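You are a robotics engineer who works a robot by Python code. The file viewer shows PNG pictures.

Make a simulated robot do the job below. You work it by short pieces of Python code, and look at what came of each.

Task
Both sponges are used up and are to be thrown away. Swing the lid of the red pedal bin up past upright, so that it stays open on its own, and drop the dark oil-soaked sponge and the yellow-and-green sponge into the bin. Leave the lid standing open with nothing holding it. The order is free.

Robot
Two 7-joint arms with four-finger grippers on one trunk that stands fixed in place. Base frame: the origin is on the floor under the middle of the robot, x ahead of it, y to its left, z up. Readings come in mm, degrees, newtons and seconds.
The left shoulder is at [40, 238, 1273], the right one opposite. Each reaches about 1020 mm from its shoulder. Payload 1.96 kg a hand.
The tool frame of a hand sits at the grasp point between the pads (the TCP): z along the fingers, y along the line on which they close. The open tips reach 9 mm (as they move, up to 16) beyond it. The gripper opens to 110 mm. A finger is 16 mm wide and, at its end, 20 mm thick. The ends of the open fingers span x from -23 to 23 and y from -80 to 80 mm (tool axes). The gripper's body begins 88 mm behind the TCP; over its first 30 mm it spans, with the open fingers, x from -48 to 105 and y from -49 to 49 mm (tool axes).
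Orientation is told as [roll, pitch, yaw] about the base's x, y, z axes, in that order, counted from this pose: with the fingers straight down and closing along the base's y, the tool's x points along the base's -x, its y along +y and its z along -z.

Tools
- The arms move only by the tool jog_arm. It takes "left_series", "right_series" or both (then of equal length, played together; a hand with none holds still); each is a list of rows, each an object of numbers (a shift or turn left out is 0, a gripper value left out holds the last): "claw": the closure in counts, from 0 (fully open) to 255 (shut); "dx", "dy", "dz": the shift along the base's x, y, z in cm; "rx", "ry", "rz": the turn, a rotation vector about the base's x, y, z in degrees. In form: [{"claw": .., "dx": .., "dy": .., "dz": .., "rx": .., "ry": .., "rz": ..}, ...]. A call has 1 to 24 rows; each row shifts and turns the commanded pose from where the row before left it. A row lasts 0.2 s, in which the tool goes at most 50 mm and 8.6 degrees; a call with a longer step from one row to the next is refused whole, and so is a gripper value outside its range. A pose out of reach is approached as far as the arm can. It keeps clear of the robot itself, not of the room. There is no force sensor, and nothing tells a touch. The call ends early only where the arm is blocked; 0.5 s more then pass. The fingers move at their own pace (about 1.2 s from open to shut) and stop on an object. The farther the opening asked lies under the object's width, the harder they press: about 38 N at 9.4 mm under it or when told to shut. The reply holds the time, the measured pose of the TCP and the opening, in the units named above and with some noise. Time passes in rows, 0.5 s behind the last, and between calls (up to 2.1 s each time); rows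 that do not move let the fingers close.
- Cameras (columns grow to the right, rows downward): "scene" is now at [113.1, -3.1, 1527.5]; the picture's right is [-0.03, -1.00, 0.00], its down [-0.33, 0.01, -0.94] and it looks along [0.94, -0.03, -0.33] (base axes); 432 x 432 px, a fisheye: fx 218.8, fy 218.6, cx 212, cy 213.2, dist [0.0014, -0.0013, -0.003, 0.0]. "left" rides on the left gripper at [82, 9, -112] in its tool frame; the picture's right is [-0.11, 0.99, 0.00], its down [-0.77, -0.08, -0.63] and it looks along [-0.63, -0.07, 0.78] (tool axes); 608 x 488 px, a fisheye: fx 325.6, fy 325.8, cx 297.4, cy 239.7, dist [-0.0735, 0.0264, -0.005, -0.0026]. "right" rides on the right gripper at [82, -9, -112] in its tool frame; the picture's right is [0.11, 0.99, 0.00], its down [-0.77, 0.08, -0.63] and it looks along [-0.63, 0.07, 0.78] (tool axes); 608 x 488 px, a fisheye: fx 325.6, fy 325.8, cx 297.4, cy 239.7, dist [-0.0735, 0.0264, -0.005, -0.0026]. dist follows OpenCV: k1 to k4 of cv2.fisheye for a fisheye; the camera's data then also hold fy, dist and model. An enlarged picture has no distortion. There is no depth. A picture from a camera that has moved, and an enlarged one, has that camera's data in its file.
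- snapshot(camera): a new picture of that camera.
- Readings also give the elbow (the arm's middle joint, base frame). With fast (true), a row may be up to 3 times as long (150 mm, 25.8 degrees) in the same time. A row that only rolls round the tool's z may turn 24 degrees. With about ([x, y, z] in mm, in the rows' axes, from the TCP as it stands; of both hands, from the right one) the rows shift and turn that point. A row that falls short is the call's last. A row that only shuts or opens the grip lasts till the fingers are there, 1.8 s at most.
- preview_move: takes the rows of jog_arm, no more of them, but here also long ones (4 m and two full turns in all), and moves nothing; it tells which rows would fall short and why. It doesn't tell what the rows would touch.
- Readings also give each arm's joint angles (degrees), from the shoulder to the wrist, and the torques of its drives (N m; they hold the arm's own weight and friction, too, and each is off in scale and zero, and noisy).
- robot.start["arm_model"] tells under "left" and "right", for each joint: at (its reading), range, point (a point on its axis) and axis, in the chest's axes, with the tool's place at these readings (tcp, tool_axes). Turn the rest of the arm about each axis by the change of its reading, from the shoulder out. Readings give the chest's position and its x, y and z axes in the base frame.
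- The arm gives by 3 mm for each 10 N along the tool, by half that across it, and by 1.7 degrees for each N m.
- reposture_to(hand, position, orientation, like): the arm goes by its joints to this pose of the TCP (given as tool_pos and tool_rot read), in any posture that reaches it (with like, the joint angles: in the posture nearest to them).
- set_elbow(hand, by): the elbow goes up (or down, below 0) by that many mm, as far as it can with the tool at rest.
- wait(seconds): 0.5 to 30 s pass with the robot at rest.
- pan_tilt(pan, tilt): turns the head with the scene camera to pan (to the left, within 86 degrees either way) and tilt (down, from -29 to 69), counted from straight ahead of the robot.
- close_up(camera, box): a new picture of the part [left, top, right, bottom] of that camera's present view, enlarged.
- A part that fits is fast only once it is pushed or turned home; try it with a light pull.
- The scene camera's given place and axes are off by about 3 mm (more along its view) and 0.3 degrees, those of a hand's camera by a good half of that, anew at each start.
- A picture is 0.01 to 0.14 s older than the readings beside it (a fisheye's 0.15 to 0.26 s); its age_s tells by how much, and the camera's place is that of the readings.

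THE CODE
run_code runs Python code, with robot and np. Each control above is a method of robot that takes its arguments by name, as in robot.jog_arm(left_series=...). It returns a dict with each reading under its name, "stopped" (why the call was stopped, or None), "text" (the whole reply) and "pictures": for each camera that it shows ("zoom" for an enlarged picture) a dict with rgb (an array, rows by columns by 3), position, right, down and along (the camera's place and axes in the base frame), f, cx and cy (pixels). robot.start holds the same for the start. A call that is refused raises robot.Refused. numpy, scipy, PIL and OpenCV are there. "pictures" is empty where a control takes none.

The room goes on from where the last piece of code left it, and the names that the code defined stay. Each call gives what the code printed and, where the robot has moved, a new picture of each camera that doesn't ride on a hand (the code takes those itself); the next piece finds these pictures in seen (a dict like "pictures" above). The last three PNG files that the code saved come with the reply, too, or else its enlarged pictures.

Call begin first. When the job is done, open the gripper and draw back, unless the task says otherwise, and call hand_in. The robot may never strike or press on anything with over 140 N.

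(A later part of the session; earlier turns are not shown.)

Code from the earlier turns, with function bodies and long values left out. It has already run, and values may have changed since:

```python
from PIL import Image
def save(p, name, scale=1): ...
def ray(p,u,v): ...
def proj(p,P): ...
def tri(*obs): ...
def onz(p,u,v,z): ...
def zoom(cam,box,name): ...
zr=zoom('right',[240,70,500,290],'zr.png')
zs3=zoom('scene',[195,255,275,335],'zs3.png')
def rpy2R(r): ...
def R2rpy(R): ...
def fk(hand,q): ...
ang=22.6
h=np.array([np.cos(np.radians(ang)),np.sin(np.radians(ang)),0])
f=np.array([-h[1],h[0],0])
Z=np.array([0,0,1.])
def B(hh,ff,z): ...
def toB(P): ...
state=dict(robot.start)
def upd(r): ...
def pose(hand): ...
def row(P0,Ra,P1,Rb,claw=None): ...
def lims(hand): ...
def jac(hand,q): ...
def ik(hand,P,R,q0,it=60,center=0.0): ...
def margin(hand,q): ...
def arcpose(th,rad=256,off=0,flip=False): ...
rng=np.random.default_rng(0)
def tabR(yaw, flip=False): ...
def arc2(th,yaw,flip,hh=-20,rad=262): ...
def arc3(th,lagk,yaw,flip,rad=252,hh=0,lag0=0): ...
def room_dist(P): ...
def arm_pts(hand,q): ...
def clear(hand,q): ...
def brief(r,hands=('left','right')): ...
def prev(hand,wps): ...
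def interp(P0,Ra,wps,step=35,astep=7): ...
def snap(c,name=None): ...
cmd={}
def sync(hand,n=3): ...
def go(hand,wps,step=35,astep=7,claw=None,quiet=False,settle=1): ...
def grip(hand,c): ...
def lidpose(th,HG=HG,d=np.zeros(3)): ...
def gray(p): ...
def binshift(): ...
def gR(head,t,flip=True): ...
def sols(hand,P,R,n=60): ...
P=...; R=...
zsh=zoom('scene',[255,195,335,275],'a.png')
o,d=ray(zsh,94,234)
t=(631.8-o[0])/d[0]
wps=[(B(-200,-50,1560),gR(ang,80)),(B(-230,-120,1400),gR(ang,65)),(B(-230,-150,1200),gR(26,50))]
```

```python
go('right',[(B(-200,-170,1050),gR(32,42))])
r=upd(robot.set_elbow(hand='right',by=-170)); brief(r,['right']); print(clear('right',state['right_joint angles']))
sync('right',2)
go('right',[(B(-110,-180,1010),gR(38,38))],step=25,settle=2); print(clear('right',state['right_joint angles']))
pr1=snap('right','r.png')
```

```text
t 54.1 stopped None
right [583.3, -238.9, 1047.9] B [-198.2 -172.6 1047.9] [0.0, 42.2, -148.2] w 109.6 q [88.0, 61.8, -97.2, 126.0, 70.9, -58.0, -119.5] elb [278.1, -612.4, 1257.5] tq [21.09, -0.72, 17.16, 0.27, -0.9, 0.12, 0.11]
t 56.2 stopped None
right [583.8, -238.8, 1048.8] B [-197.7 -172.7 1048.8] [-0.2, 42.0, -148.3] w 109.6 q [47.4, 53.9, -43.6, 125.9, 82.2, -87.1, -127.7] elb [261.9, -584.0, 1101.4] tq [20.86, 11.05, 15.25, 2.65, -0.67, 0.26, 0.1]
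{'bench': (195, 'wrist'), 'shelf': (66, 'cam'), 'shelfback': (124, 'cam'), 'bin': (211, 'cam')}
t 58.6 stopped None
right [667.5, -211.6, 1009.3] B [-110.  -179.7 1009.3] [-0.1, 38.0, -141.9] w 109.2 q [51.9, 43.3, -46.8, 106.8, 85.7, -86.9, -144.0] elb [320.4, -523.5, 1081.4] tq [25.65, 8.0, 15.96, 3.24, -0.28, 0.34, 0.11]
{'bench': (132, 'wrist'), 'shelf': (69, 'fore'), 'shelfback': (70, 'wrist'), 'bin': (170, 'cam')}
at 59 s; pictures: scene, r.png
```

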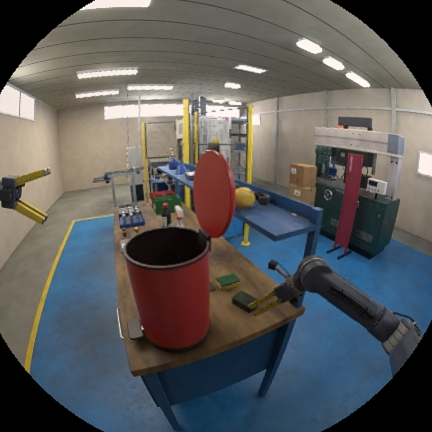

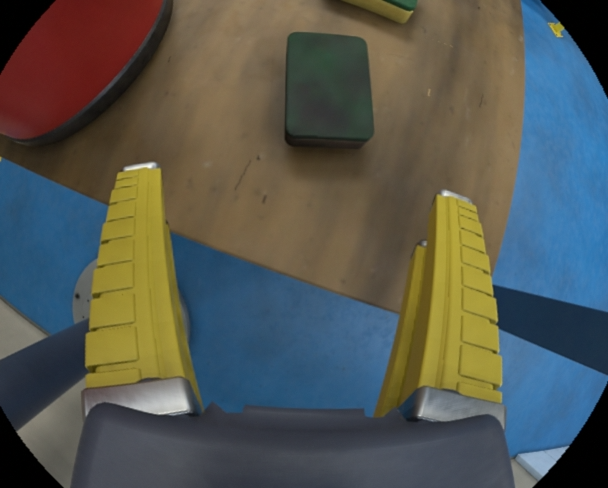

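```python
z1=zoom('right',[240,15,420,195],'a.png')
go('right',[(np.array([735,-172,990.]),gR(43,30))],step=20,settle=2); print(clear('right',state['right_joint angles']))
z2=zoom('right',[200,60,420,280],'b.png')
pr2=snap('right','r.png')
```

```text
t 60.2 stopped None
right [734.6, -168.2, 992.4] B [ -31.4 -165.4  992.4] [0.1, 30.1, -136.8] w 109.7 q [60.4, 32.1, -52.3, 87.6, 91.0, -93.0, -152.5] elb [391.1, -452.4, 1097.6] tq [30.56, 4.0, 15.39, 4.01, -0.24, 0.28, 0.16]
{'bench': (121, 'wrist'), 'shelf': (15, 'fore'), 'shelfback': (50, 'fore'), 'bin': (130, 'cam')}
at 60 s; pictures: scene, a.png, b.png, r.png
```

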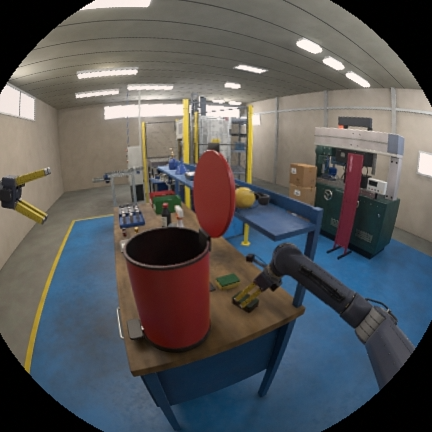

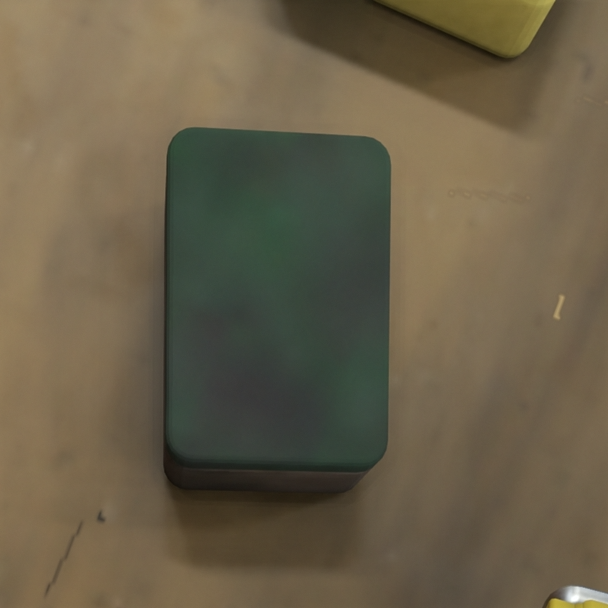

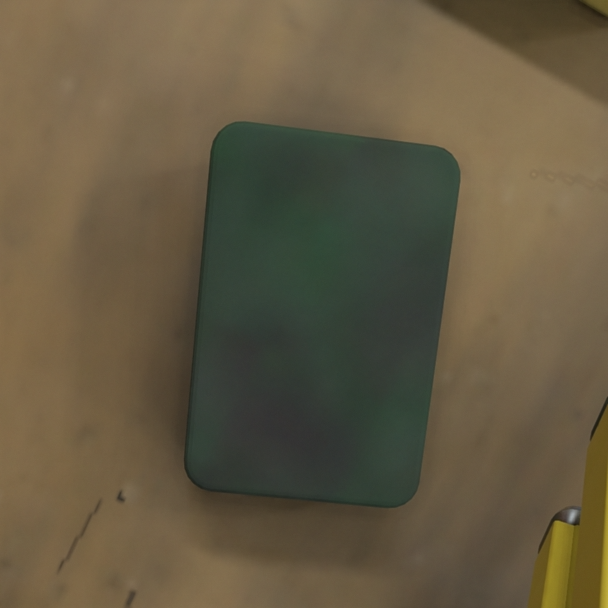

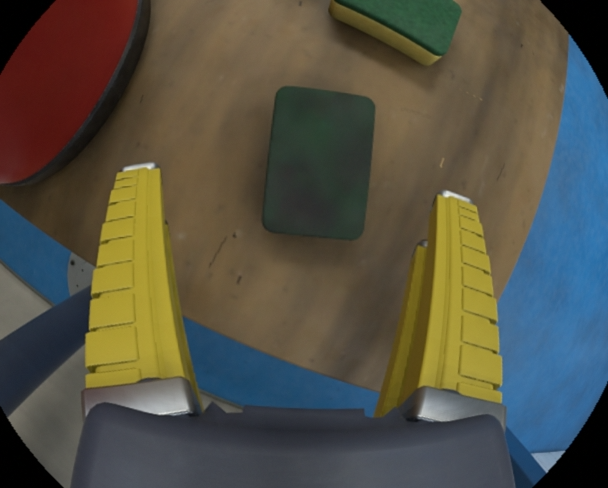

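```python
print('mark',tri((z1,101,516),(z2,121,496)))
print('mark2',tri((z1,46,596),(z2,58,572)))
C=[]
for a,b in (((168,126),(213,119)),((392,138),(463,148)),((387,466),(415,509)),((166,460),(182,488))):
    P,e=tri((z1,*a),(z2,*b)); print(P,e); C.append(onz(z2,*b,948))
C=np.array(C); print(C,C.mean(0)); d=(C[0]+C[1]-C[2]-C[3])/2; print(np.linalg.norm(d),np.degrees(np.arctan2(d[1],d[0])),np.linalg.norm(C[0]-C[1]))
zs6=zoom('scene',[215,225,315,325],'a.png')
print(tri((z1,101,516),(z2,121,496),(zs3,270,316)))
```

```text
mark (array([ 693.2, -155.8,  897.1]), [1.3, 1.3])
mark2 (array([ 661.8, -160.4,  896.8]), [1.5, 1.5])
[ 782.5 -101.   929.6] [1.4, 1.4]
[ 828.4 -147.8  926.4] [1.6, 1.6]
[ 757.4 -212.3  928.1] [1.3, 1.3]
[ 713.4 -164.7  929.1] [1.4, 1.4]
[[ 777.9 -104.5  948. ]
 [ 817.9 -147.1  948. ]
 [ 754.9 -205.3  948. ]
 [ 715.2 -162.4  948. ]] [ 766.475 -154.825  948.   ]
85.5565602394112 42.72642368379844 58.43594784034909
(array([ 693.6, -157.1,  905. ]), [1.6, 2.6, 1.3])
at 60 s; pictures: a.png
```

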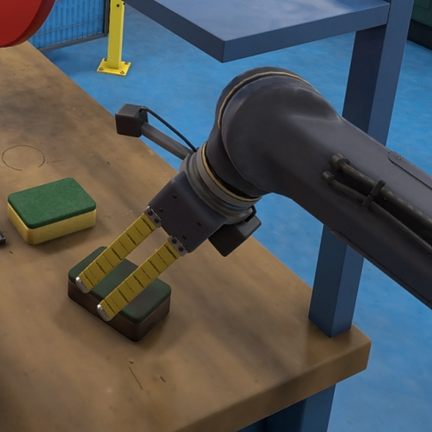

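```python
upd(robot.wait(seconds=1)); brief(state|{'stopped':None},['right'])
z2=zoom('right',[200,60,420,280],'b.png'); print(z2['position'])
for nm,s,a,b in (('a',(234,169),(392,138),(463,148)),('b',(323,222),(387,466),(415,509)),('c',(277,267),(166,460),(182,488)),('d',(188,207),(168,126),(213,119))):
    print(nm,tri((zs3,*s),(z2,*b)),tri((zs3,*s),(z1,*a)),tri((zs3,*s),(z1,*a),(z2,*b)))
print('mark',tri((z2,121,496),(zs3,270,316)),tri((z1,101,516),(zs3,270,316)))
print('mark y',tri((z1,560,306),(zs3,303,177)))
print('bottom c',tri((z1,172,489),(zs3,277,291)))
# check scene camera vs. hand: finger tips
P,R=pose('right')
for x in(-15,15): print(proj(zs6,P+R@np.array([x,-70,4])).round(),proj(zs6,P+R@np.array([x,70,4])).round())
```

```text
t 61.2 stopped None
right [734.5, -168.4, 992.4] B [ -31.6 -165.6  992.4] [0.1, 30.1, -136.8] w 109.5 q [60.3, 32.1, -52.3, 87.7, 90.9, -93.0, -152.5] elb [391.1, -452.4, 1097.6] tq [31.7, 3.76, 15.8, 4.05, -0.13, 0.37, 0.14]
[ 739.1 -151.4 1129. ]
a (array([ 819.3, -148.1,  943.7]), [0.9, 0.9]) (array([ 822.2, -150.9,  938.7]), [2.0, 2.0]) (array([ 821.9, -149.6,  939. ]), [1.7, 2.8, 2.5])
b (array([ 755.4, -210.8,  939.5]), [2.7, 2.7]) (array([ 751.8, -212.7,  943.1]), [0.4, 0.4]) (array([ 755.1, -211.8,  938.4]), [2.4, 1.8, 3.3])
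c (array([ 713.1, -164.7,  935.4]), [1.3, 1.3]) (array([ 713.1, -166.5,  934.9]), [0.5, 0.5]) (array([ 713.2, -165.5,  934.4]), [0.8, 1.4, 2.0])
d (array([ 779.8, -102.5,  937.7]), [0.4, 0.4]) (array([ 781.5, -103.8,  934.6]), [1.1, 1.1]) (array([ 780.6, -103.2,  935.6]), [0.8, 1.8, 1.6])
mark (array([ 693.8, -156.4,  905.9]), [1.7, 1.7]) (array([ 692.9, -158.4,  906.2]), [0.4, 0.4])
mark y (array([ 838.9, -218.6,  915.8]), [0.7, 0.7])
bottom c (array([ 714.4, -168.7,  908.8]), [0.9, 0.9])
[[104. 313.]] [[185. 241.]]
[[ 82. 286.]] [[165. 218.]]
at 61 s; pictures: scene, b.png
```

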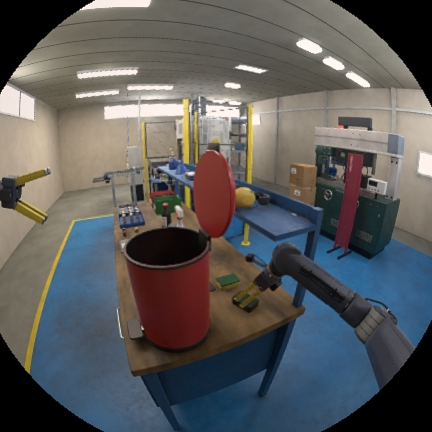

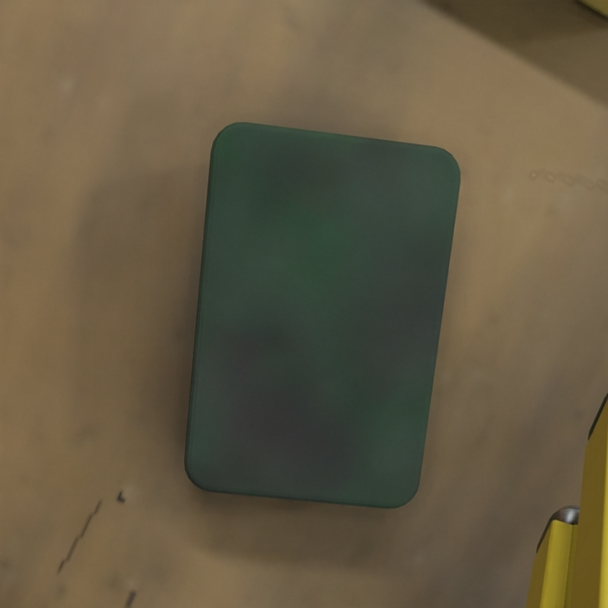

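```python
sync('right',2)
Rd=gR(43,22)
go('right',[(np.array([752,-167,962.]),gR(43,27)),(np.array([763,-160.5,942.]),Rd)],step=10,astep=3,claw=30,settle=2); print(clear('right',state['right_joint angles']))
zs6=zoom('scene',[222,268,282,328],'a.png'); pr2=snap('right','r.png')
```

```text
t 64.1 stopped None
right [762.9, -163.4, 940.6] B [  -3.4 -171.9  940.6] [0.0, 22.0, -137.0] w 97.4 q [62.3, 25.6, -55.7, 73.7, 90.7, -95.6, -156.8] elb [412.9, -405.7, 1097.9] tq [33.31, 2.05, 15.07, 4.7, -0.11, 0.3, 0.13]
{'bench': (76, 'wrist'), 'shelf': (53, 'fore'), 'shelfback': (49, 'fore'), 'bin': (129, 'cam')}
at 64 s; pictures: scene, a.png, r.png
```

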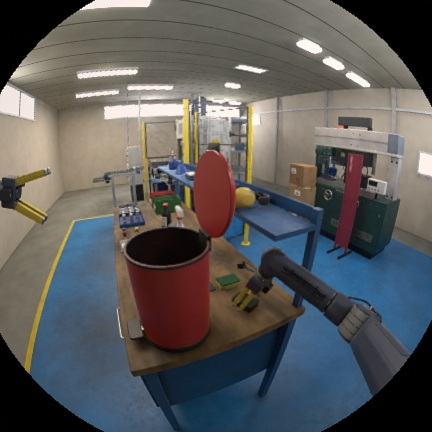

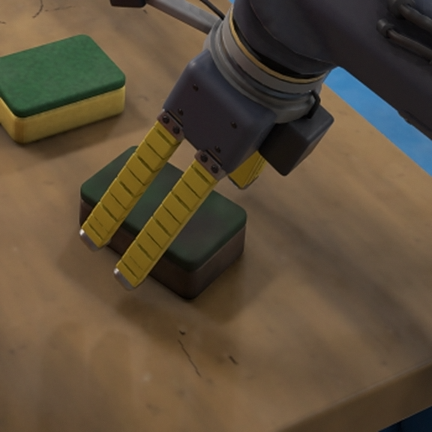

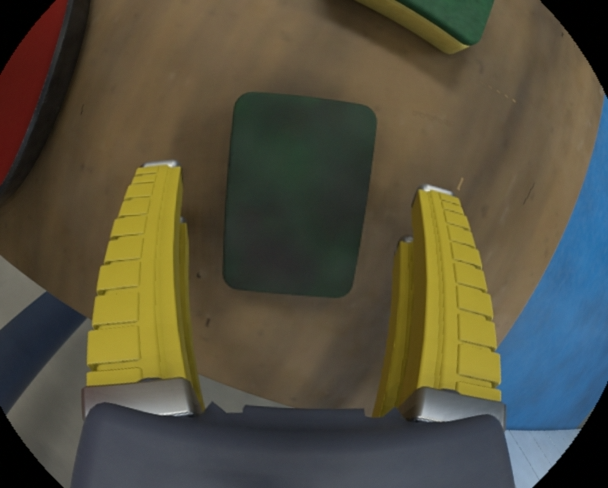

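```python
C=[]
for a,b in (((235,90),(213,119)),((379,104),(463,148)),((352,298),(415,509)),((221,290),(182,488))):
    print(tri((pr2,*a),(z2,*b))); C.append(onz(pr2,*a,935))
C=np.array(C); c=C.mean(0); print(c)
Pm_,_=pose('right'); off=cmd['right'][0]-Pm_; print(off)
tgt=np.array([c[0],c[1],931.])
go('right',[(tgt+off*0.6,Rd)],step=6,settle=2)
zs6=zoom('scene',[222,268,282,328],'a.png')
```

```text
(array([782.2, -99. , 927.3]), [0.4, 0.4])
(array([ 829.4, -147. ,  921.9]), [0.4, 0.4])
(array([ 756.6, -211. ,  931.1]), [0.6, 0.6])
(array([ 713.3, -163.3,  934.9]), [0.1, 0.1])
[ 769.675 -154.75   935.   ]
[0.1 2.9 1.4]
t 65.2 stopped None
right [769.9, -157.4, 930.7] B [   5.4 -169.   930.7] [0.0, 22.0, -137.0] w 97.4 q [62.2, 24.1, -55.7, 71.1, 89.5, -94.3, -158.4] elb [417.6, -393.3, 1095.3] tq [32.97, 1.52, 14.51, 4.97, -0.15, 0.31, 0.05]
at 65 s; pictures: scene, a.png
```

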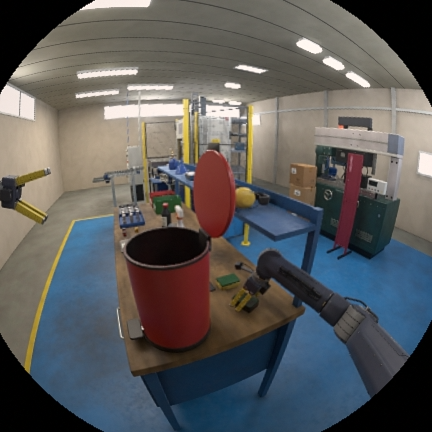

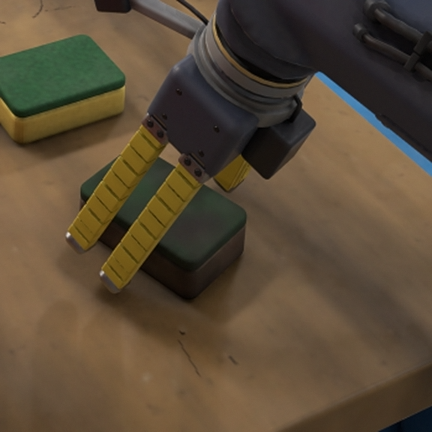

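```python
grip('right',128)
P,R=cmd['right']
d43=np.array([np.cos(np.radians(43)),np.sin(np.radians(43)),0])
go('right',[(P+Z*10,R),(P+Z*25-d43*15,gR(43,26))],step=8,settle=2); print(clear('right',state['right_joint angles']))
zs6=zoom('scene',[222,258,292,328],'a.png'); pr2=snap('right','r.png')
```

```text
width 56.1
t 67.9 stopped None
right [757.0, -166.5, 956.4] B [ -10.1 -172.5  956.4] [-0.3, 26.1, -137.1] w 56.1 q [61.1, 28.0, -54.0, 78.4, 90.1, -93.0, -156.5] elb [401.2, -420.2, 1095.7] tq [32.89, 3.12, 15.14, 3.84, 0.02, 0.21, 0.07]
{'bench': (89, 'wrist'), 'shelf': (43, 'fore'), 'shelfback': (45, 'fore'), 'bin': (132, 'cam')}
at 68 s; pictures: scene, a.png, r.png
```

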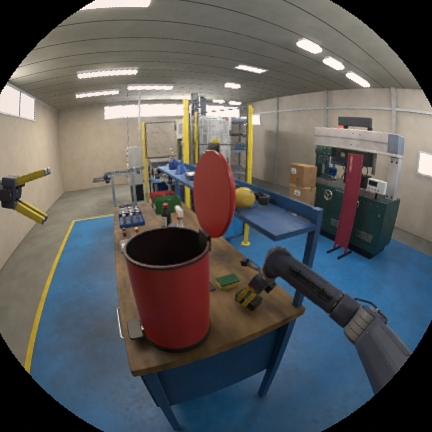

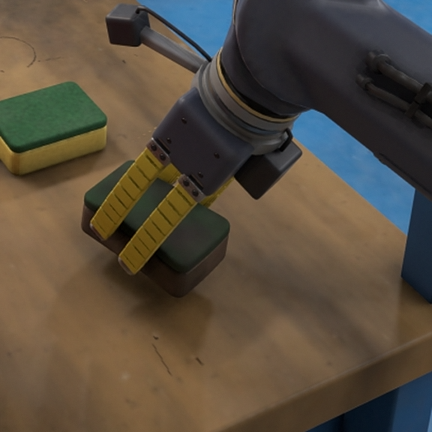

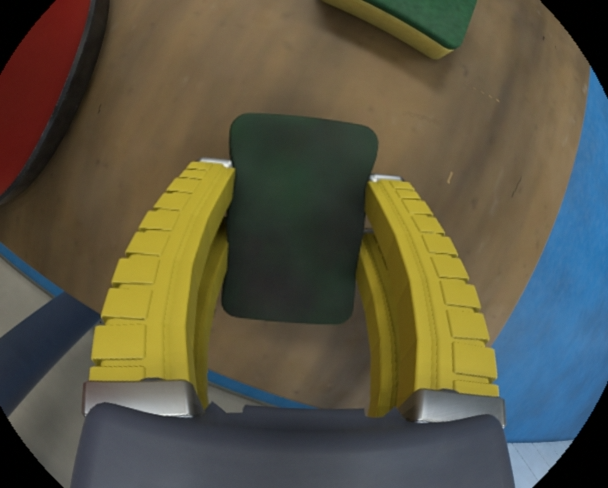

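```python
_rd=room_dist
def room_dist(P):
    out=_rd(P); hh,ff,z=toB(P)
    out['lid']=np.hypot(max(np.hypot(hh,z-1378)-135,0),max(ff-6,-65-ff,0))
    out['bin']=np.hypot(max(np.hypot(hh,ff-125)-120,0),max(z-1250,0))
    return out
grip('right',138)
out1=[(B(-110,-175,990),gR(38,38)),(B(-230,-150,1050),gR(30,42)),(B(-250,-110,1200),gR(26,50))]
up1=[(B(-230,-10,1340),gR(30,52)),(B(-150,125,1350),gR(32,52)),(B(0,135,1330),gR(32,50)),(B(0,135,1285),gR(32,50))]
print(prev('right',out1+up1))
go('right',out1,step=25,astep=5); print(clear('right',state['right_joint angles']))
q=np.array(state['right_joint angles'])
for P,R in interp(*cmd['right'],up1,step=70):
    q,e,pts=ik('right',P,R,q,center=0.2); print(toB(P),round(e),pts[3].round(),margin('right',q)//1,clear('right',q))
pr2=snap('right','r.png')
```

```text
width 52.2
every row is in reach
t 72.8 stopped None
right [509.4, -201.8, 1197.1] B [-252.2 -109.9 1197.1] [-0.2, 50.0, -154.1] w 52.2 q [67.4, 54.2, -45.6, 143.3, 94.2, -104.8, -94.8] elb [308.5, -587.3, 1186.7] tq [19.11, 5.47, 13.48, -1.94, -1.32, -0.04, 0.08]
{'bench': (346, 'wrist'), 'shelf': (122, 'cam'), 'shelfback': (215, 'cam'), 'bin': (230, 'cam'), 'lid': (125, 'cam')}
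[-243.3  -76.7 1246.7] 0 [ 347. -556. 1234.] 1.0 {'bench': (386, 'wrist'), 'shelf': (149, 'cam'), 'shelfback': (243, 'cam'), 'bin': (228, 'cam'), 'lid': (109, 'cam')}
[-236.7  -43.3 1293.3] 0 [ 376. -529. 1285.] 3.0 {'bench': (426, 'wrist'), 'shelf': (173, 'wrist'), 'shelfback': (270, 'wrist'), 'bin': (226, 'wrist'), 'lid': (108, 'cam')}
[-230.  -10. 1340.] 0 [ 394. -499. 1336.] 7.0 {'bench': (459, 'upper'), 'shelf': (202, 'wrist'), 'shelfback': (261, 'fore'), 'bin': (232, 'wrist'), 'lid': (116, 'cam')}
[-203.3   35.  1343.3] 0 [ 420. -452. 1355.] 10.0 {'bench': (450, 'upper'), 'shelf': (211, 'wrist'), 'shelfback': (221, 'upper'), 'bin': (201, 'wrist'), 'lid': (94, 'cam')}
[-176.7   80.  1346.7] 0 [ 441. -403. 1369.] 14.0 {'bench': (444, 'upper'), 'shelf': (203, 'upper'), 'shelfback': (189, 'upper'), 'bin': (176, 'wrist'), 'lid': (90, 'cam')}
[-150.  125. 1350.] 0 [ 455. -354. 1380.] 19.0 {'bench': (439, 'upper'), 'shelf': (177, 'upper'), 'shelfback': (172, 'upper'), 'bin': (158, 'wrist'), 'lid': (98, 'wrist')}
[-100.   128.3 1343.3] 0 [ 466. -332. 1356.] 27.0 {'bench': (409, 'upper'), 'shelf': (150, 'upper'), 'shelfback': (160, 'upper'), 'bin': (128, 'wrist'), 'lid': (68, 'wrist')}
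[ -50.   131.7 1336.7] 0 [ 474. -307. 1336.] 35.0 {'bench': (384, 'upper'), 'shelf': (128, 'upper'), 'shelfback': (155, 'upper'), 'bin': (109, 'wrist'), 'lid': (56, 'wrist')}
[  -0.  135. 1330.] 0 [ 479. -279. 1321.] 32.0 {'bench': (365, 'upper'), 'shelf': (104, 'fore'), 'shelfback': (158, 'upper'), 'bin': (102, 'wrist'), 'lid': (28, 'fore')}
[  -0.  135. 1285.] 0 [ 481. -285. 1290.] 32.0 {'bench': (336, 'upper'), 'shelf': (90, 'fore'), 'shelfback': (154, 'upper'), 'bin': (57, 'wrist'), 'lid': (22, 'fore')}
at 73 s; pictures: scene, r.png
```

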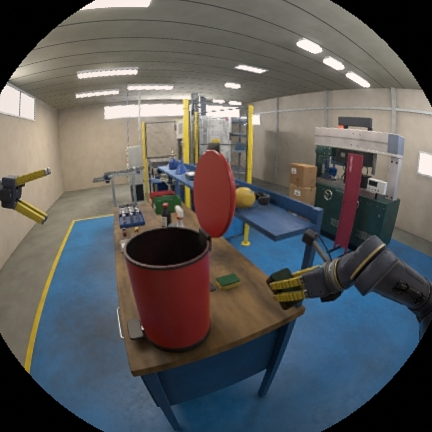

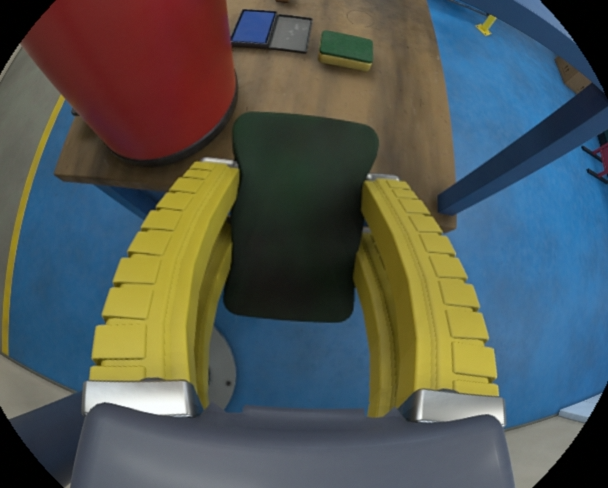

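```python
for hd,t in ((22,50),(22,60),(10,55),(10,65)):
    q=np.array(state['right_joint angles'])
    w=[(B(-215,-10,1340),gR(24,55)),(B(-150,125,1350),gR(hd,t)),(B(-10,135,1330),gR(hd,t)),(B(-10,135,1290),gR(hd,t))]
    for P,R in interp(*cmd['right'],w,step=40): q,e,pts=ik('right',P,R,q,center=0.2)
    print(hd,t,q.round(),pts[3].round(),clear('right',q),prev('right',w))
go('right',[(B(-215,-10,1340),gR(24,55)),(B(-150,125,1350),gR(18,58))],step=28,astep=5); print(clear('right',state['right_joint angles']))
pr2=snap('right','r.png')
```

```text
22 50 [  98.    9.  -74.  102.   88. -106.  -78.] [ 476. -280. 1343.] {'bench': (386, 'upper'), 'shelf': (114, 'fore'), 'shelfback': (161, 'upper'), 'bin': (62, 'wrist'), 'lid': (41, 'fore')} every row is in reach
22 60 [  95.   11.  -75.  108.   75. -104.  -75.] [ 478. -290. 1318.] {'bench': (363, 'upper'), 'shelf': (108, 'fore'), 'shelfback': (155, 'upper'), 'bin': (45, 'wrist'), 'lid': (53, 'fore')} every row is in reach
10 55 [ 104.    7.  -83.  103.   86. -111.  -59.] [ 470. -258. 1382.] {'bench': (384, 'wrist'), 'shelf': (132, 'upper'), 'shelfback': (178, 'upper'), 'bin': (54, 'wrist'), 'lid': (56, 'fore')} every row is in reach
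10 65 [ 102.    7.  -86.  108.   75. -112.  -54.] [ 472. -261. 1369.] {'bench': (366, 'wrist'), 'shelf': (125, 'upper'), 'shelfback': (172, 'upper'), 'bin': (36, 'wrist'), 'lid': (65, 'fore')} every row is in reach
t 76.1 stopped None
right [511.9, 53.0, 1348.7] B [-152.   124.4 1348.7] [-0.4, 57.9, -162.2] w 52.2 q [107.0, 15.4, -71.6, 127.3, 102.6, -125.5, -47.7] elb [451.5, -323.8, 1410.2] tq [24.06, 0.63, 15.53, -4.06, -1.7, -0.53, 0.13]
{'bench': (446, 'wrist'), 'shelf': (182, 'upper'), 'shelfback': (182, 'upper'), 'bin': (155, 'wrist'), 'lid': (118, 'cam')}
at 76 s; pictures: scene, r.png
```

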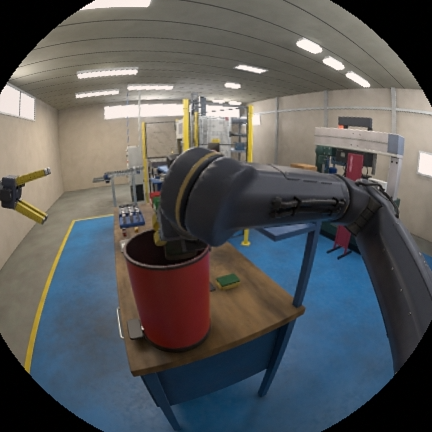

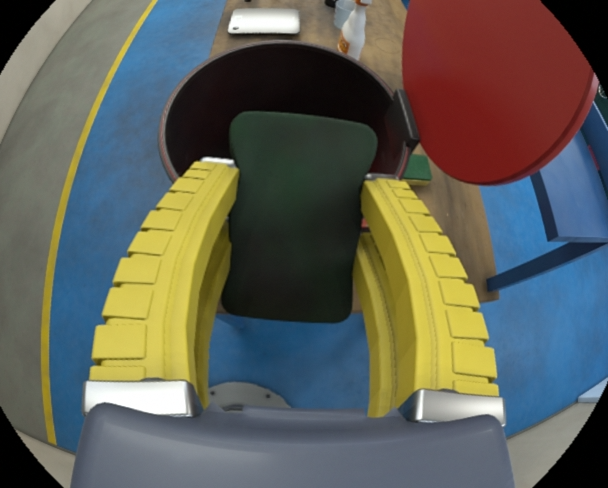

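```python
Rdrop=gR(14,52)
go('right',[(B(-15,132,1335),Rdrop),(B(-10,132,1282),Rdrop)],step=20,astep=5,settle=2); print(clear('right',state['right_joint angles']))
pr2=snap('right','r.png'); zb=zoom('left',[185,40,435,290],'c.png')
```

```text
t 78.5 stopped None
right [639.3, 110.1, 1280.7] B [ -12.4  128.1 1280.7] [-0.6, 52.3, -166.3] w 52.2 q [92.8, 6.7, -70.3, 103.9, 86.2, -120.0, -66.7] elb [481.8, -258.6, 1304.9] tq [29.92, -1.45, 17.01, -1.2, -1.35, -0.39, 0.08]
{'bench': (347, 'upper'), 'shelf': (96, 'fore'), 'shelfback': (163, 'upper'), 'bin': (49, 'wrist'), 'lid': (46, 'fore')}
at 79 s; pictures: scene, r.png, c.png
```

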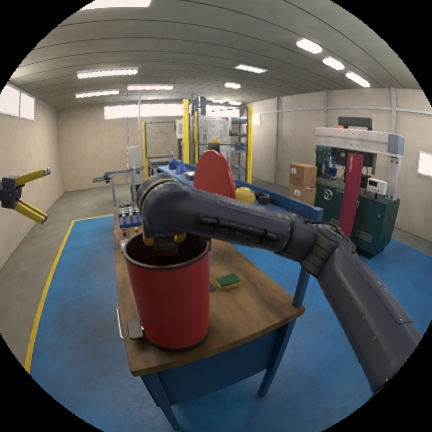

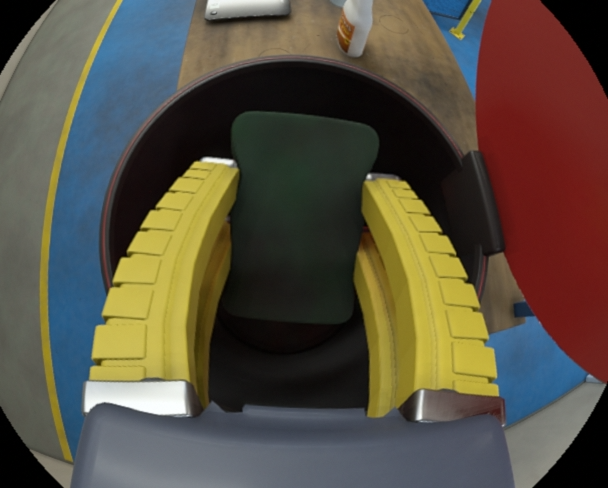

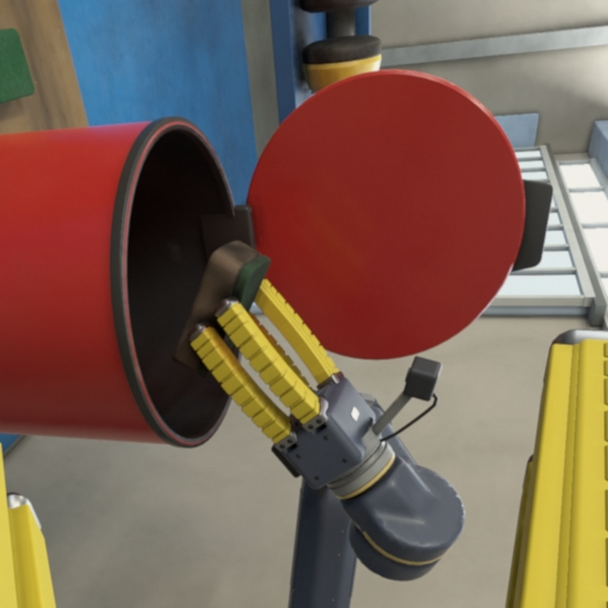

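```python
grip('right',20)
upd(robot.wait(seconds=0.7))
pr2=snap('right','r.png')
p=robot.close_up(camera='right',box=[200,190,390,380])['pictures']['zoom']
Image.fromarray((255*(np.asarray(p['rgb'])/255.)**0.5).astype(np.uint8)).save('a.png')
```

```text
width 102.1
at 80 s; pictures: scene, r.png, a.png
```

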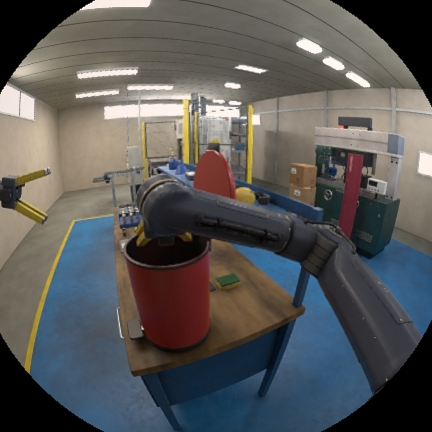

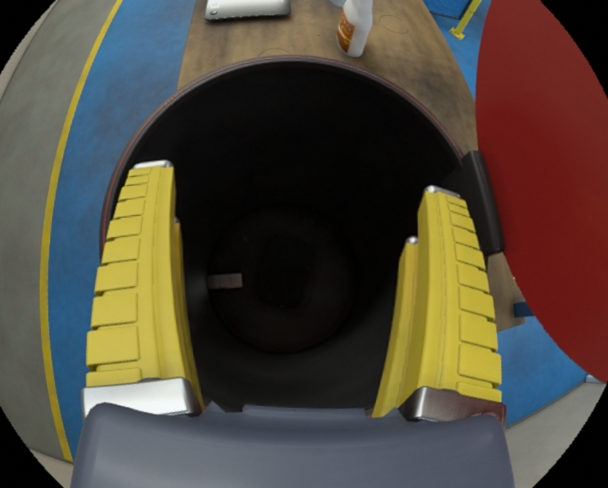

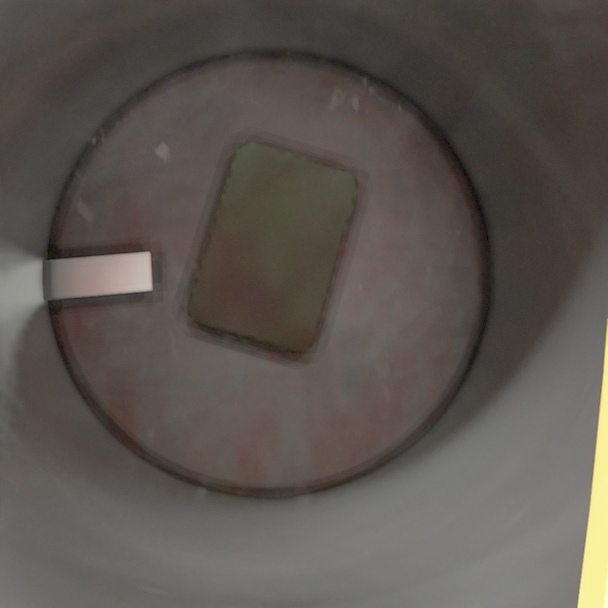

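```python
go('right',[(B(-20,132,1335),Rdrop),(B(-150,125,1350),gR(18,58)),(B(-210,-10,1340),gR(24,55)),(B(-230,-110,1200),gR(24,50)),(B(-190,-150,1050),gR(23,45))],step=32,astep=6,claw=0,settle=2); print(clear('right',state['right_joint angles']))
C=np.array([onz(zs3,*uv,936) for uv in ((113,108),(198,83),(231,123),(141,151))]); print(C,C.mean(0),[toB(c) for c in C])
Pyg=C.mean(0)
for t in (25,30,35,40):
    P=np.array([Pyg[0],Pyg[1],935.])
    q,e,pts=ik('right',P,gR(21,t),[61,3,-28,48,52,-82,-160],center=0.1); print(t,q.round(),round(e,1),pts[3].round(),clear('right',q))
pr3=snap('right','r.png')
```

```text
t 86.0 stopped None
right [581.9, -218.0, 1049.7] B [-191.5 -152.7 1049.7] [-0.1, 45.2, -157.2] w 109.9 q [48.0, 50.6, -47.0, 130.5, 72.7, -93.3, -110.7] elb [276.1, -561.6, 1088.7] tq [20.53, 9.5, 14.87, 2.56, -1.0, 0.1, 0.14]
{'bench': (191, 'wrist'), 'shelf': (68, 'cam'), 'shelfback': (146, 'cam'), 'bin': (195, 'cam'), 'lid': (139, 'cam')}
[[ 921.6  -45.2  936. ]
 [ 960.7 -135.5  936. ]
 [ 894.1 -159.   936. ]
 [ 855.7  -68.2  936. ]] [ 908.025 -101.975  936.   ] [array([ 188.5, -123.8,  936. ]), array([ 189.9, -222.1,  936. ]), array([ 119.4, -218.2,  936. ]), array([ 118.8, -119.7,  936. ])]
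25 [  75.   -4.  -34.   14.   56.  -72. -170.] 5.5 [ 472. -189. 1187.] {'bench': (69, 'wrist'), 'shelf': (41, 'fore'), 'shelfback': (131, 'fore'), 'bin': (93, 'fore'), 'lid': (63, 'fore')}
30 [  69.   -1.  -30.   27.   52.  -74. -167.] 0.0 [ 464. -212. 1144.] {'bench': (64, 'wrist'), 'shelf': (67, 'fore'), 'shelfback': (121, 'fore'), 'bin': (102, 'fore'), 'lid': (83, 'fore')}
35 [  64.    1.  -30.   37.   51.  -74. -164.] 0.0 [ 451. -232. 1107.] {'bench': (58, 'wrist'), 'shelf': (82, 'fore'), 'shelfback': (113, 'fore'), 'bin': (108, 'fore'), 'lid': (99, 'fore')}
40 [  61.    3.  -30.   44.   49.  -70. -164.] 0.0 [ 440. -247. 1081.] {'bench': (52, 'wrist'), 'shelf': (94, 'fore'), 'shelfback': (108, 'fore'), 'bin': (111, 'fore'), 'lid': (110, 'fore')}
at 86 s; pictures: scene, r.png
```

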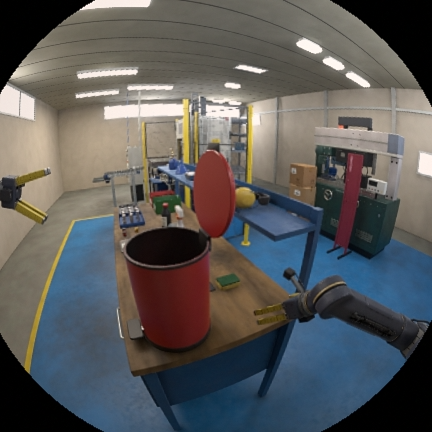

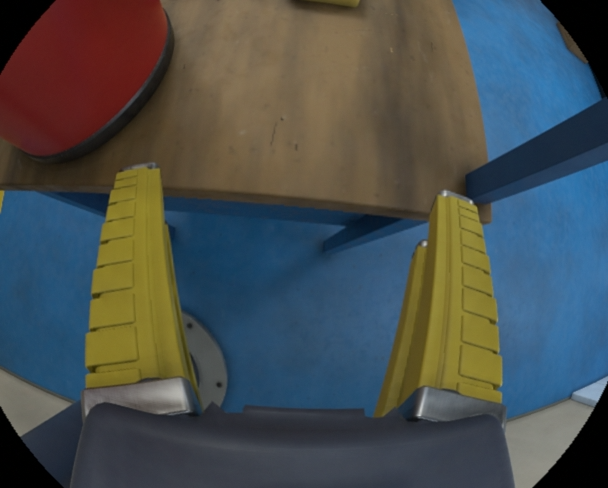

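```python
wps=[(B(-60,-165,1000),gR(23,45)),(B(40,-168,985),gR(23,43))]
print(prev('right',wps+[(B(120,-170,965),gR(23,37)),(B(154,-171,935),gR(23,33))]))
go('right',wps,step=25,settle=3); print(clear('right',state['right_joint angles']))
y1=zoom('right',[130,0,430,200],'a.png')
go('right',[(B(115,-170,972),gR(23,38))],step=15,settle=3); print(clear('right',state['right_joint angles']))
y2=zoom('right',[130,30,450,260],'b.png')
ys=zoom('scene',[200,255,260,315],'c.png')
```

```text
every row is in reach
t 89.0 stopped None
right [800.6, -147.4, 983.3] B [  37.5 -171.6  983.3] [-0.2, 43.1, -157.0] w 109.9 q [56.5, 26.3, -50.2, 84.6, 64.7, -78.6, -137.6] elb [390.9, -409.0, 1061.5] tq [30.99, 2.34, 15.6, 5.24, -0.6, 0.42, 0.06]
{'bench': (96, 'wrist'), 'shelf': (54, 'fore'), 'shelfback': (79, 'fore'), 'bin': (124, 'wrist'), 'lid': (104, 'fore')}
t 90.8 stopped None
right [869.5, -120.9, 970.9] B [ 111.3 -173.6  970.9] [0.0, 38.1, -156.9] w 109.9 q [64.1, 15.9, -51.8, 60.5, 67.5, -75.1, -148.9] elb [438.4, -336.3, 1103.4] tq [35.13, 0.17, 12.45, 6.52, -0.46, 0.51, 0.13]
{'bench': (90, 'wrist'), 'shelf': (54, 'fore'), 'shelfback': (78, 'fore'), 'bin': (123, 'fore'), 'lid': (87, 'fore')}
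at 91 s; pictures: scene, a.png, b.png, c.png
```

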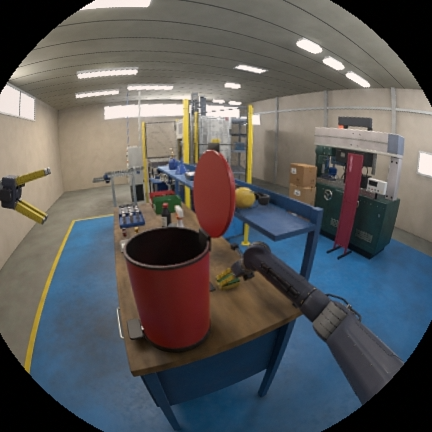

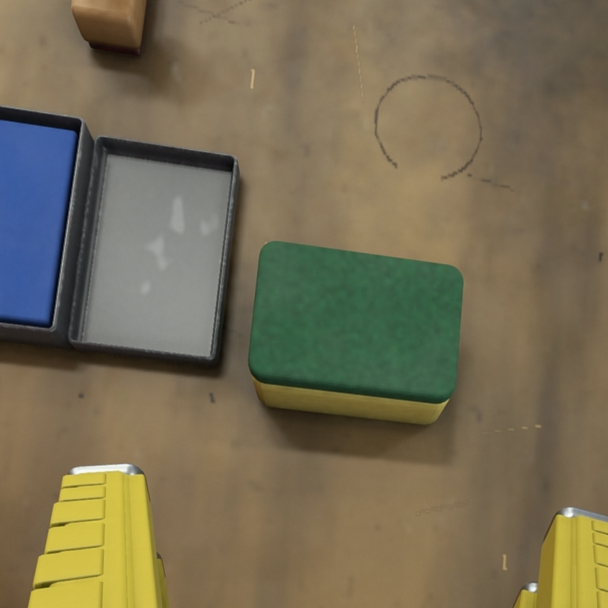

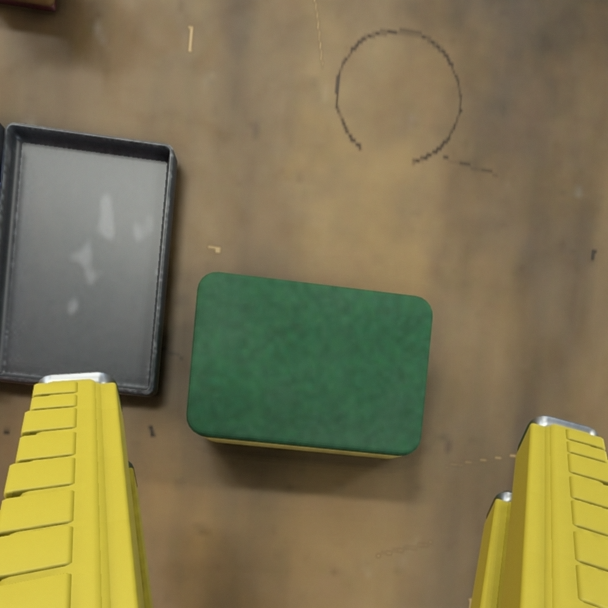

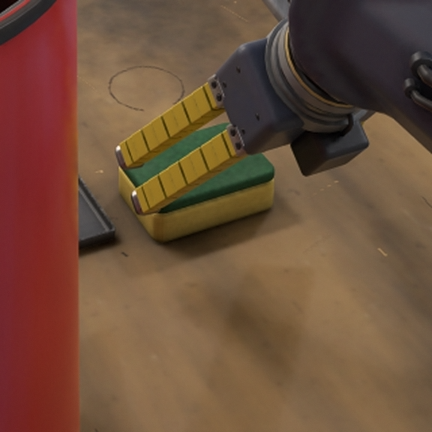

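```python
C=[]
for s,a,b in (((113,108),(261,239),(198,270)),((198,83),(465,267),(434,297)),((231,123),(455,399),(419,456)),((141,151),(246,377),(185,435))):
    P,e=tri((zs3,*s),(y1,*a),(y2,*b)); P2,e2=tri((y1,*a),(y2,*b)); print(toB(P),e,toB(P2),e2); C.append(toB(onz(y2,*b,935)))
C=np.array(C); print(C,C.mean(0))
for a,b in (((212,398),(152,431)),((252,78),(191,38)),((601,257),(593,255))): P,e=tri((y1,*a),(y2,*b)); print('table',toB(P),e)
for a,b in (((238,158),(175,148)),((218,360),(158,394))): P,e=tri((y1,*a),(y2,*b)); print('ink',toB(P),e)
P,e=tri((y2,158,394),(ys,116,232)); print('ink',toB(P),e)
P,e=tri((y2,152,431),(ys,124,254),(y1,212,398)); print('table',toB(P),e)
P,R=pose('right')
print(toB(P), toB(cmd['right'][0]))
```

```text
[ 182.6 -122.1  938.8] [1.7, 1.4, 0.5] [ 184.1 -121.6  935. ] [0.0, 0.0]
[ 178.3 -212.5  944.9] [2.4, 2.0, 2.5] [ 185.5 -214.6  933.7] [0.3, 0.3]
[ 120.5 -215.3  935.8] [3.2, 1.4, 1.8] [ 121.6 -214.2  934.4] [0.1, 0.1]
[ 121.1 -121.3  933.5] [0.5, 0.3, 0.5] [ 121.1 -121.3  932.7] [0.3, 0.3]
[[ 184.1 -121.6  935. ]
 [ 184.8 -213.8  935. ]
 [ 121.7 -213.9  935. ]
 [ 120.9 -122.2  935. ]] [ 152.875 -167.875  935.   ]
table [123.9 -99.2 902.8] [0.3, 0.3]
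table [ 297.4 -102.4  906.3] [0.4, 0.4]
table [ 227.8 -298.   904.1] [0.4, 0.4]
ink [ 244.2 -101.7  913. ] [0.4, 0.4]
ink [ 139.5 -102.6  910.7] [0.6, 0.6]
ink [ 139.6 -103.1  911.8] [0.6, 0.6]
table [ 122.9 -100.5  907.1] [0.7, 0.4, 1.0]
[ 111.3 -173.6  970.9] [ 115. -170.  972.]
at 91 s; pictures: none, as the robot has not moved
```

```python
off=cmd['right'][0]-pose('right')[0]
Ry=gR(23,32)
wps=[(B(135,-168,962)+off,gR(23,35)),(B(144,-168,948)+off,Ry)]
print(prev('right',wps+[(B(150,-168,935)+off,Ry)]))
go('right',wps,step=8,astep=2,settle=3); print(clear('right',state['right_joint angles']))
y3=snap('right','b.png')
ys=zoom('scene',[200,255,260,315],'c.png')
P,R=pose('right')
print([ (R.T@(onz(y3,u,v,935)-P)).round(1) for u,v in ((200,200),)])
for c in C: print(proj(y3,B(*c)).round(), (R.T@(B(*c)-P)).round(1))
```

```text
every row is in reach
t 92.9 stopped None
right [897.9, -100.1, 946.9] B [ 145.5 -165.3  946.9] [-0.2, 32.1, -157.1] w 109.9 q [69.4, 6.7, -52.0, 39.0, 70.0, -73.0, -158.8] elb [460.9, -261.4, 1135.0] tq [37.38, -2.15, 9.84, 6.5, -0.28, 0.26, 0.08]
{'bench': (73, 'wrist'), 'shelf': (65, 'fore'), 'shelfback': (102, 'fore'), 'bin': (113, 'fore'), 'lid': (87, 'fore')}
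[array([ -1. , -45.8,  13.6])]
[[212. 132.]] [ 26.5 -43.4  30.8]
[[402. 152.]] [26.7 48.8 30.6]
[[389. 279.]] [-26.7  48.4  -2.9]
[[202. 265.]] [-27.  -43.3  -2.7]
at 93 s; pictures: scene, b.png, c.png
```

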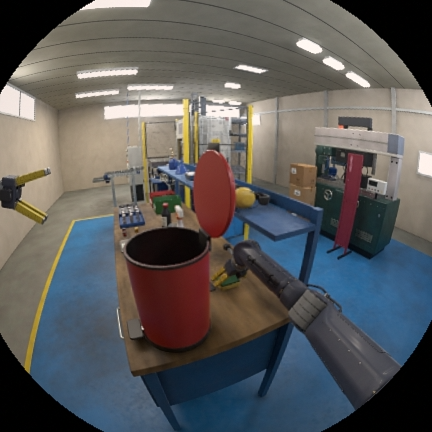

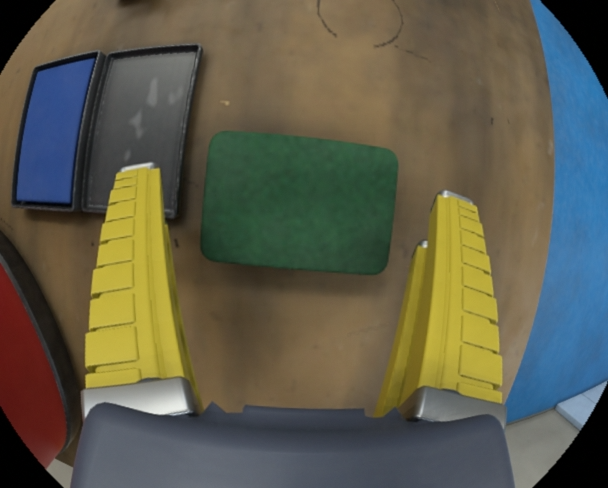

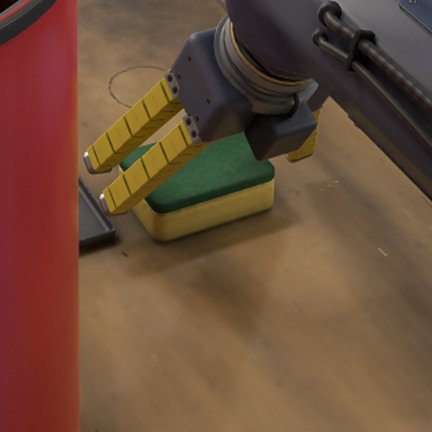

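```python
P,R=cmd['right']
go('right',[(P+h*3-f*1-Z*12,R)],step=4,settle=2)
ys=zoom('scene',[200,255,260,315],'a.png')
grip('right',80)
y3=snap('right','b.png')
P,R=cmd['right']
go('right',[(P+Z*10-h*3,R),(P+Z*25-h*20,gR(23,35))],step=6,settle=2); print(clear('right',state['right_joint angles']))
ys=zoom('scene',[200,255,260,315],'c.png')
```

```text
t 94.2 stopped None
right [901.6, -102.3, 933.9] B [ 148.1 -168.8  933.9] [-0.2, 32.1, -157.1] w 109.9 q [69.5, 5.5, -51.9, 35.4, 69.6, -70.5, -161.6] elb [462.8, -257.6, 1138.3] tq [37.85, -2.3, 8.67, 6.04, -0.19, 0.37, 0.07]
width 77.6
t 97.1 stopped None
right [882.1, -108.1, 961.0] B [ 127.9 -166.6  961. ] [-0.2, 34.9, -157.3] w 77.0 q [66.5, 11.8, -52.0, 51.8, 68.8, -75.7, -151.9] elb [450.2, -304.4, 1119.0] tq [37.89, -2.38, 12.11, 5.38, -0.07, 0.43, 0.08]
{'bench': (85, 'wrist'), 'shelf': (56, 'fore'), 'shelfback': (88, 'fore'), 'bin': (116, 'fore'), 'lid': (82, 'fore')}
at 97 s; pictures: scene, a.png, b.png, c.png
```

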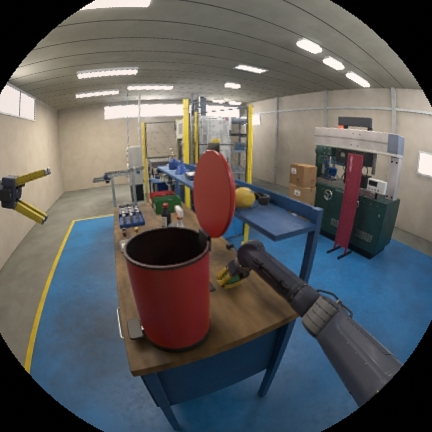

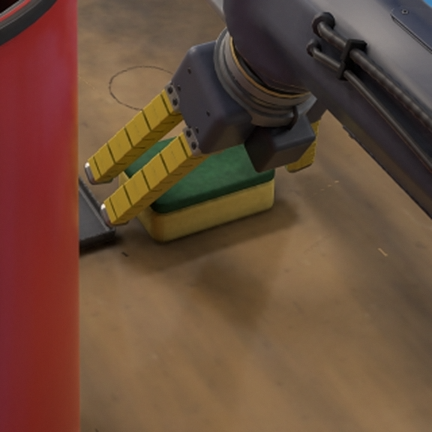

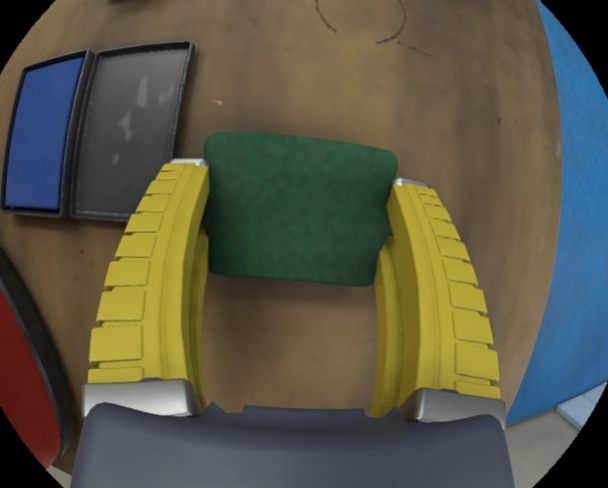

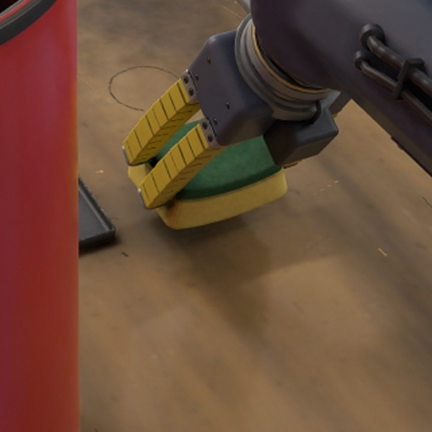

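```python
go('right',[(B(40,-165,980),gR(23,42)),(B(-100,-160,1000),gR(23,44)),(B(-200,-150,1050),gR(23,45))],step=22,astep=4); print(clear('right',state['right_joint angles']))
y3=snap('right','b.png')
```

```text
t 101.2 stopped None
right [571.0, -222.4, 1049.8] B [-203.3 -152.6 1049.8] [0.0, 45.2, -157.1] w 77.0 q [47.0, 51.4, -46.1, 132.2, 72.8, -94.0, -109.8] elb [270.1, -571.6, 1087.9] tq [20.66, 10.84, 14.17, 2.5, -0.82, 0.15, 0.03]
{'bench': (197, 'wrist'), 'shelf': (75, 'cam'), 'shelfback': (151, 'cam'), 'bin': (201, 'cam'), 'lid': (145, 'cam')}
at 101 s; pictures: scene, b.png
```

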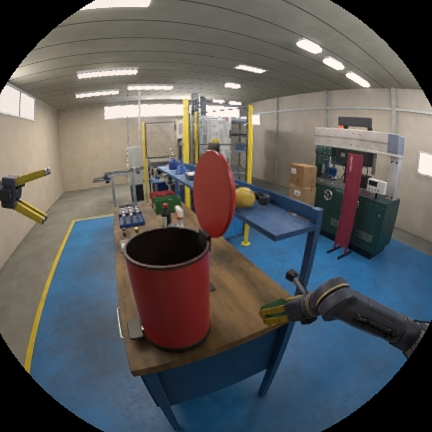

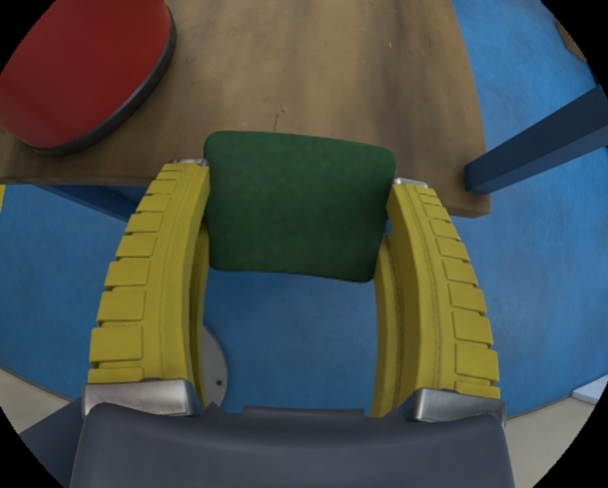

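```python
go('right',[(B(-230,-110,1200),gR(24,50)),(B(-212,-10,1340),gR(24,55)),(B(-150,125,1350),gR(18,58))],step=28,astep=5); print(clear('right',state['right_joint angles']))
c=clear('right',state['right_joint angles'])
assert state['right_elbow'][2]>1330
go('right',[(B(-15,132,1335),Rdrop),(B(-10,132,1282),Rdrop)],step=20,astep=5,settle=2); print(clear('right',state['right_joint angles']))
y3=snap('right','b.png'); zb=zoom('left',[185,40,435,290],'c.png')
```

```text
t 105.7 stopped None
right [512.6, 53.3, 1349.1] B [-151.2  124.4 1349.1] [-0.1, 58.2, -161.9] w 77.0 q [106.8, 15.2, -71.3, 127.3, 102.7, -126.2, -47.4] elb [453.9, -324.3, 1410.8] tq [24.57, 0.75, 15.83, -4.13, -1.51, -0.56, 0.12]
{'bench': (447, 'wrist'), 'shelf': (181, 'upper'), 'shelfback': (181, 'upper'), 'bin': (155, 'wrist'), 'lid': (119, 'cam')}
t 108.1 stopped None
right [637.7, 110.7, 1279.9] B [ -13.7  129.3 1279.9] [0.1, 52.0, -165.6] w 77.0 q [92.4, 6.6, -69.9, 104.0, 86.6, -120.8, -67.0] elb [484.4, -260.1, 1304.2] tq [30.07, -2.56, 16.77, -0.98, -1.29, -0.36, 0.19]
{'bench': (344, 'upper'), 'shelf': (95, 'upper'), 'shelfback': (163, 'upper'), 'bin': (48, 'wrist'), 'lid': (46, 'fore')}
at 108 s; pictures: scene, b.png, c.png
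```

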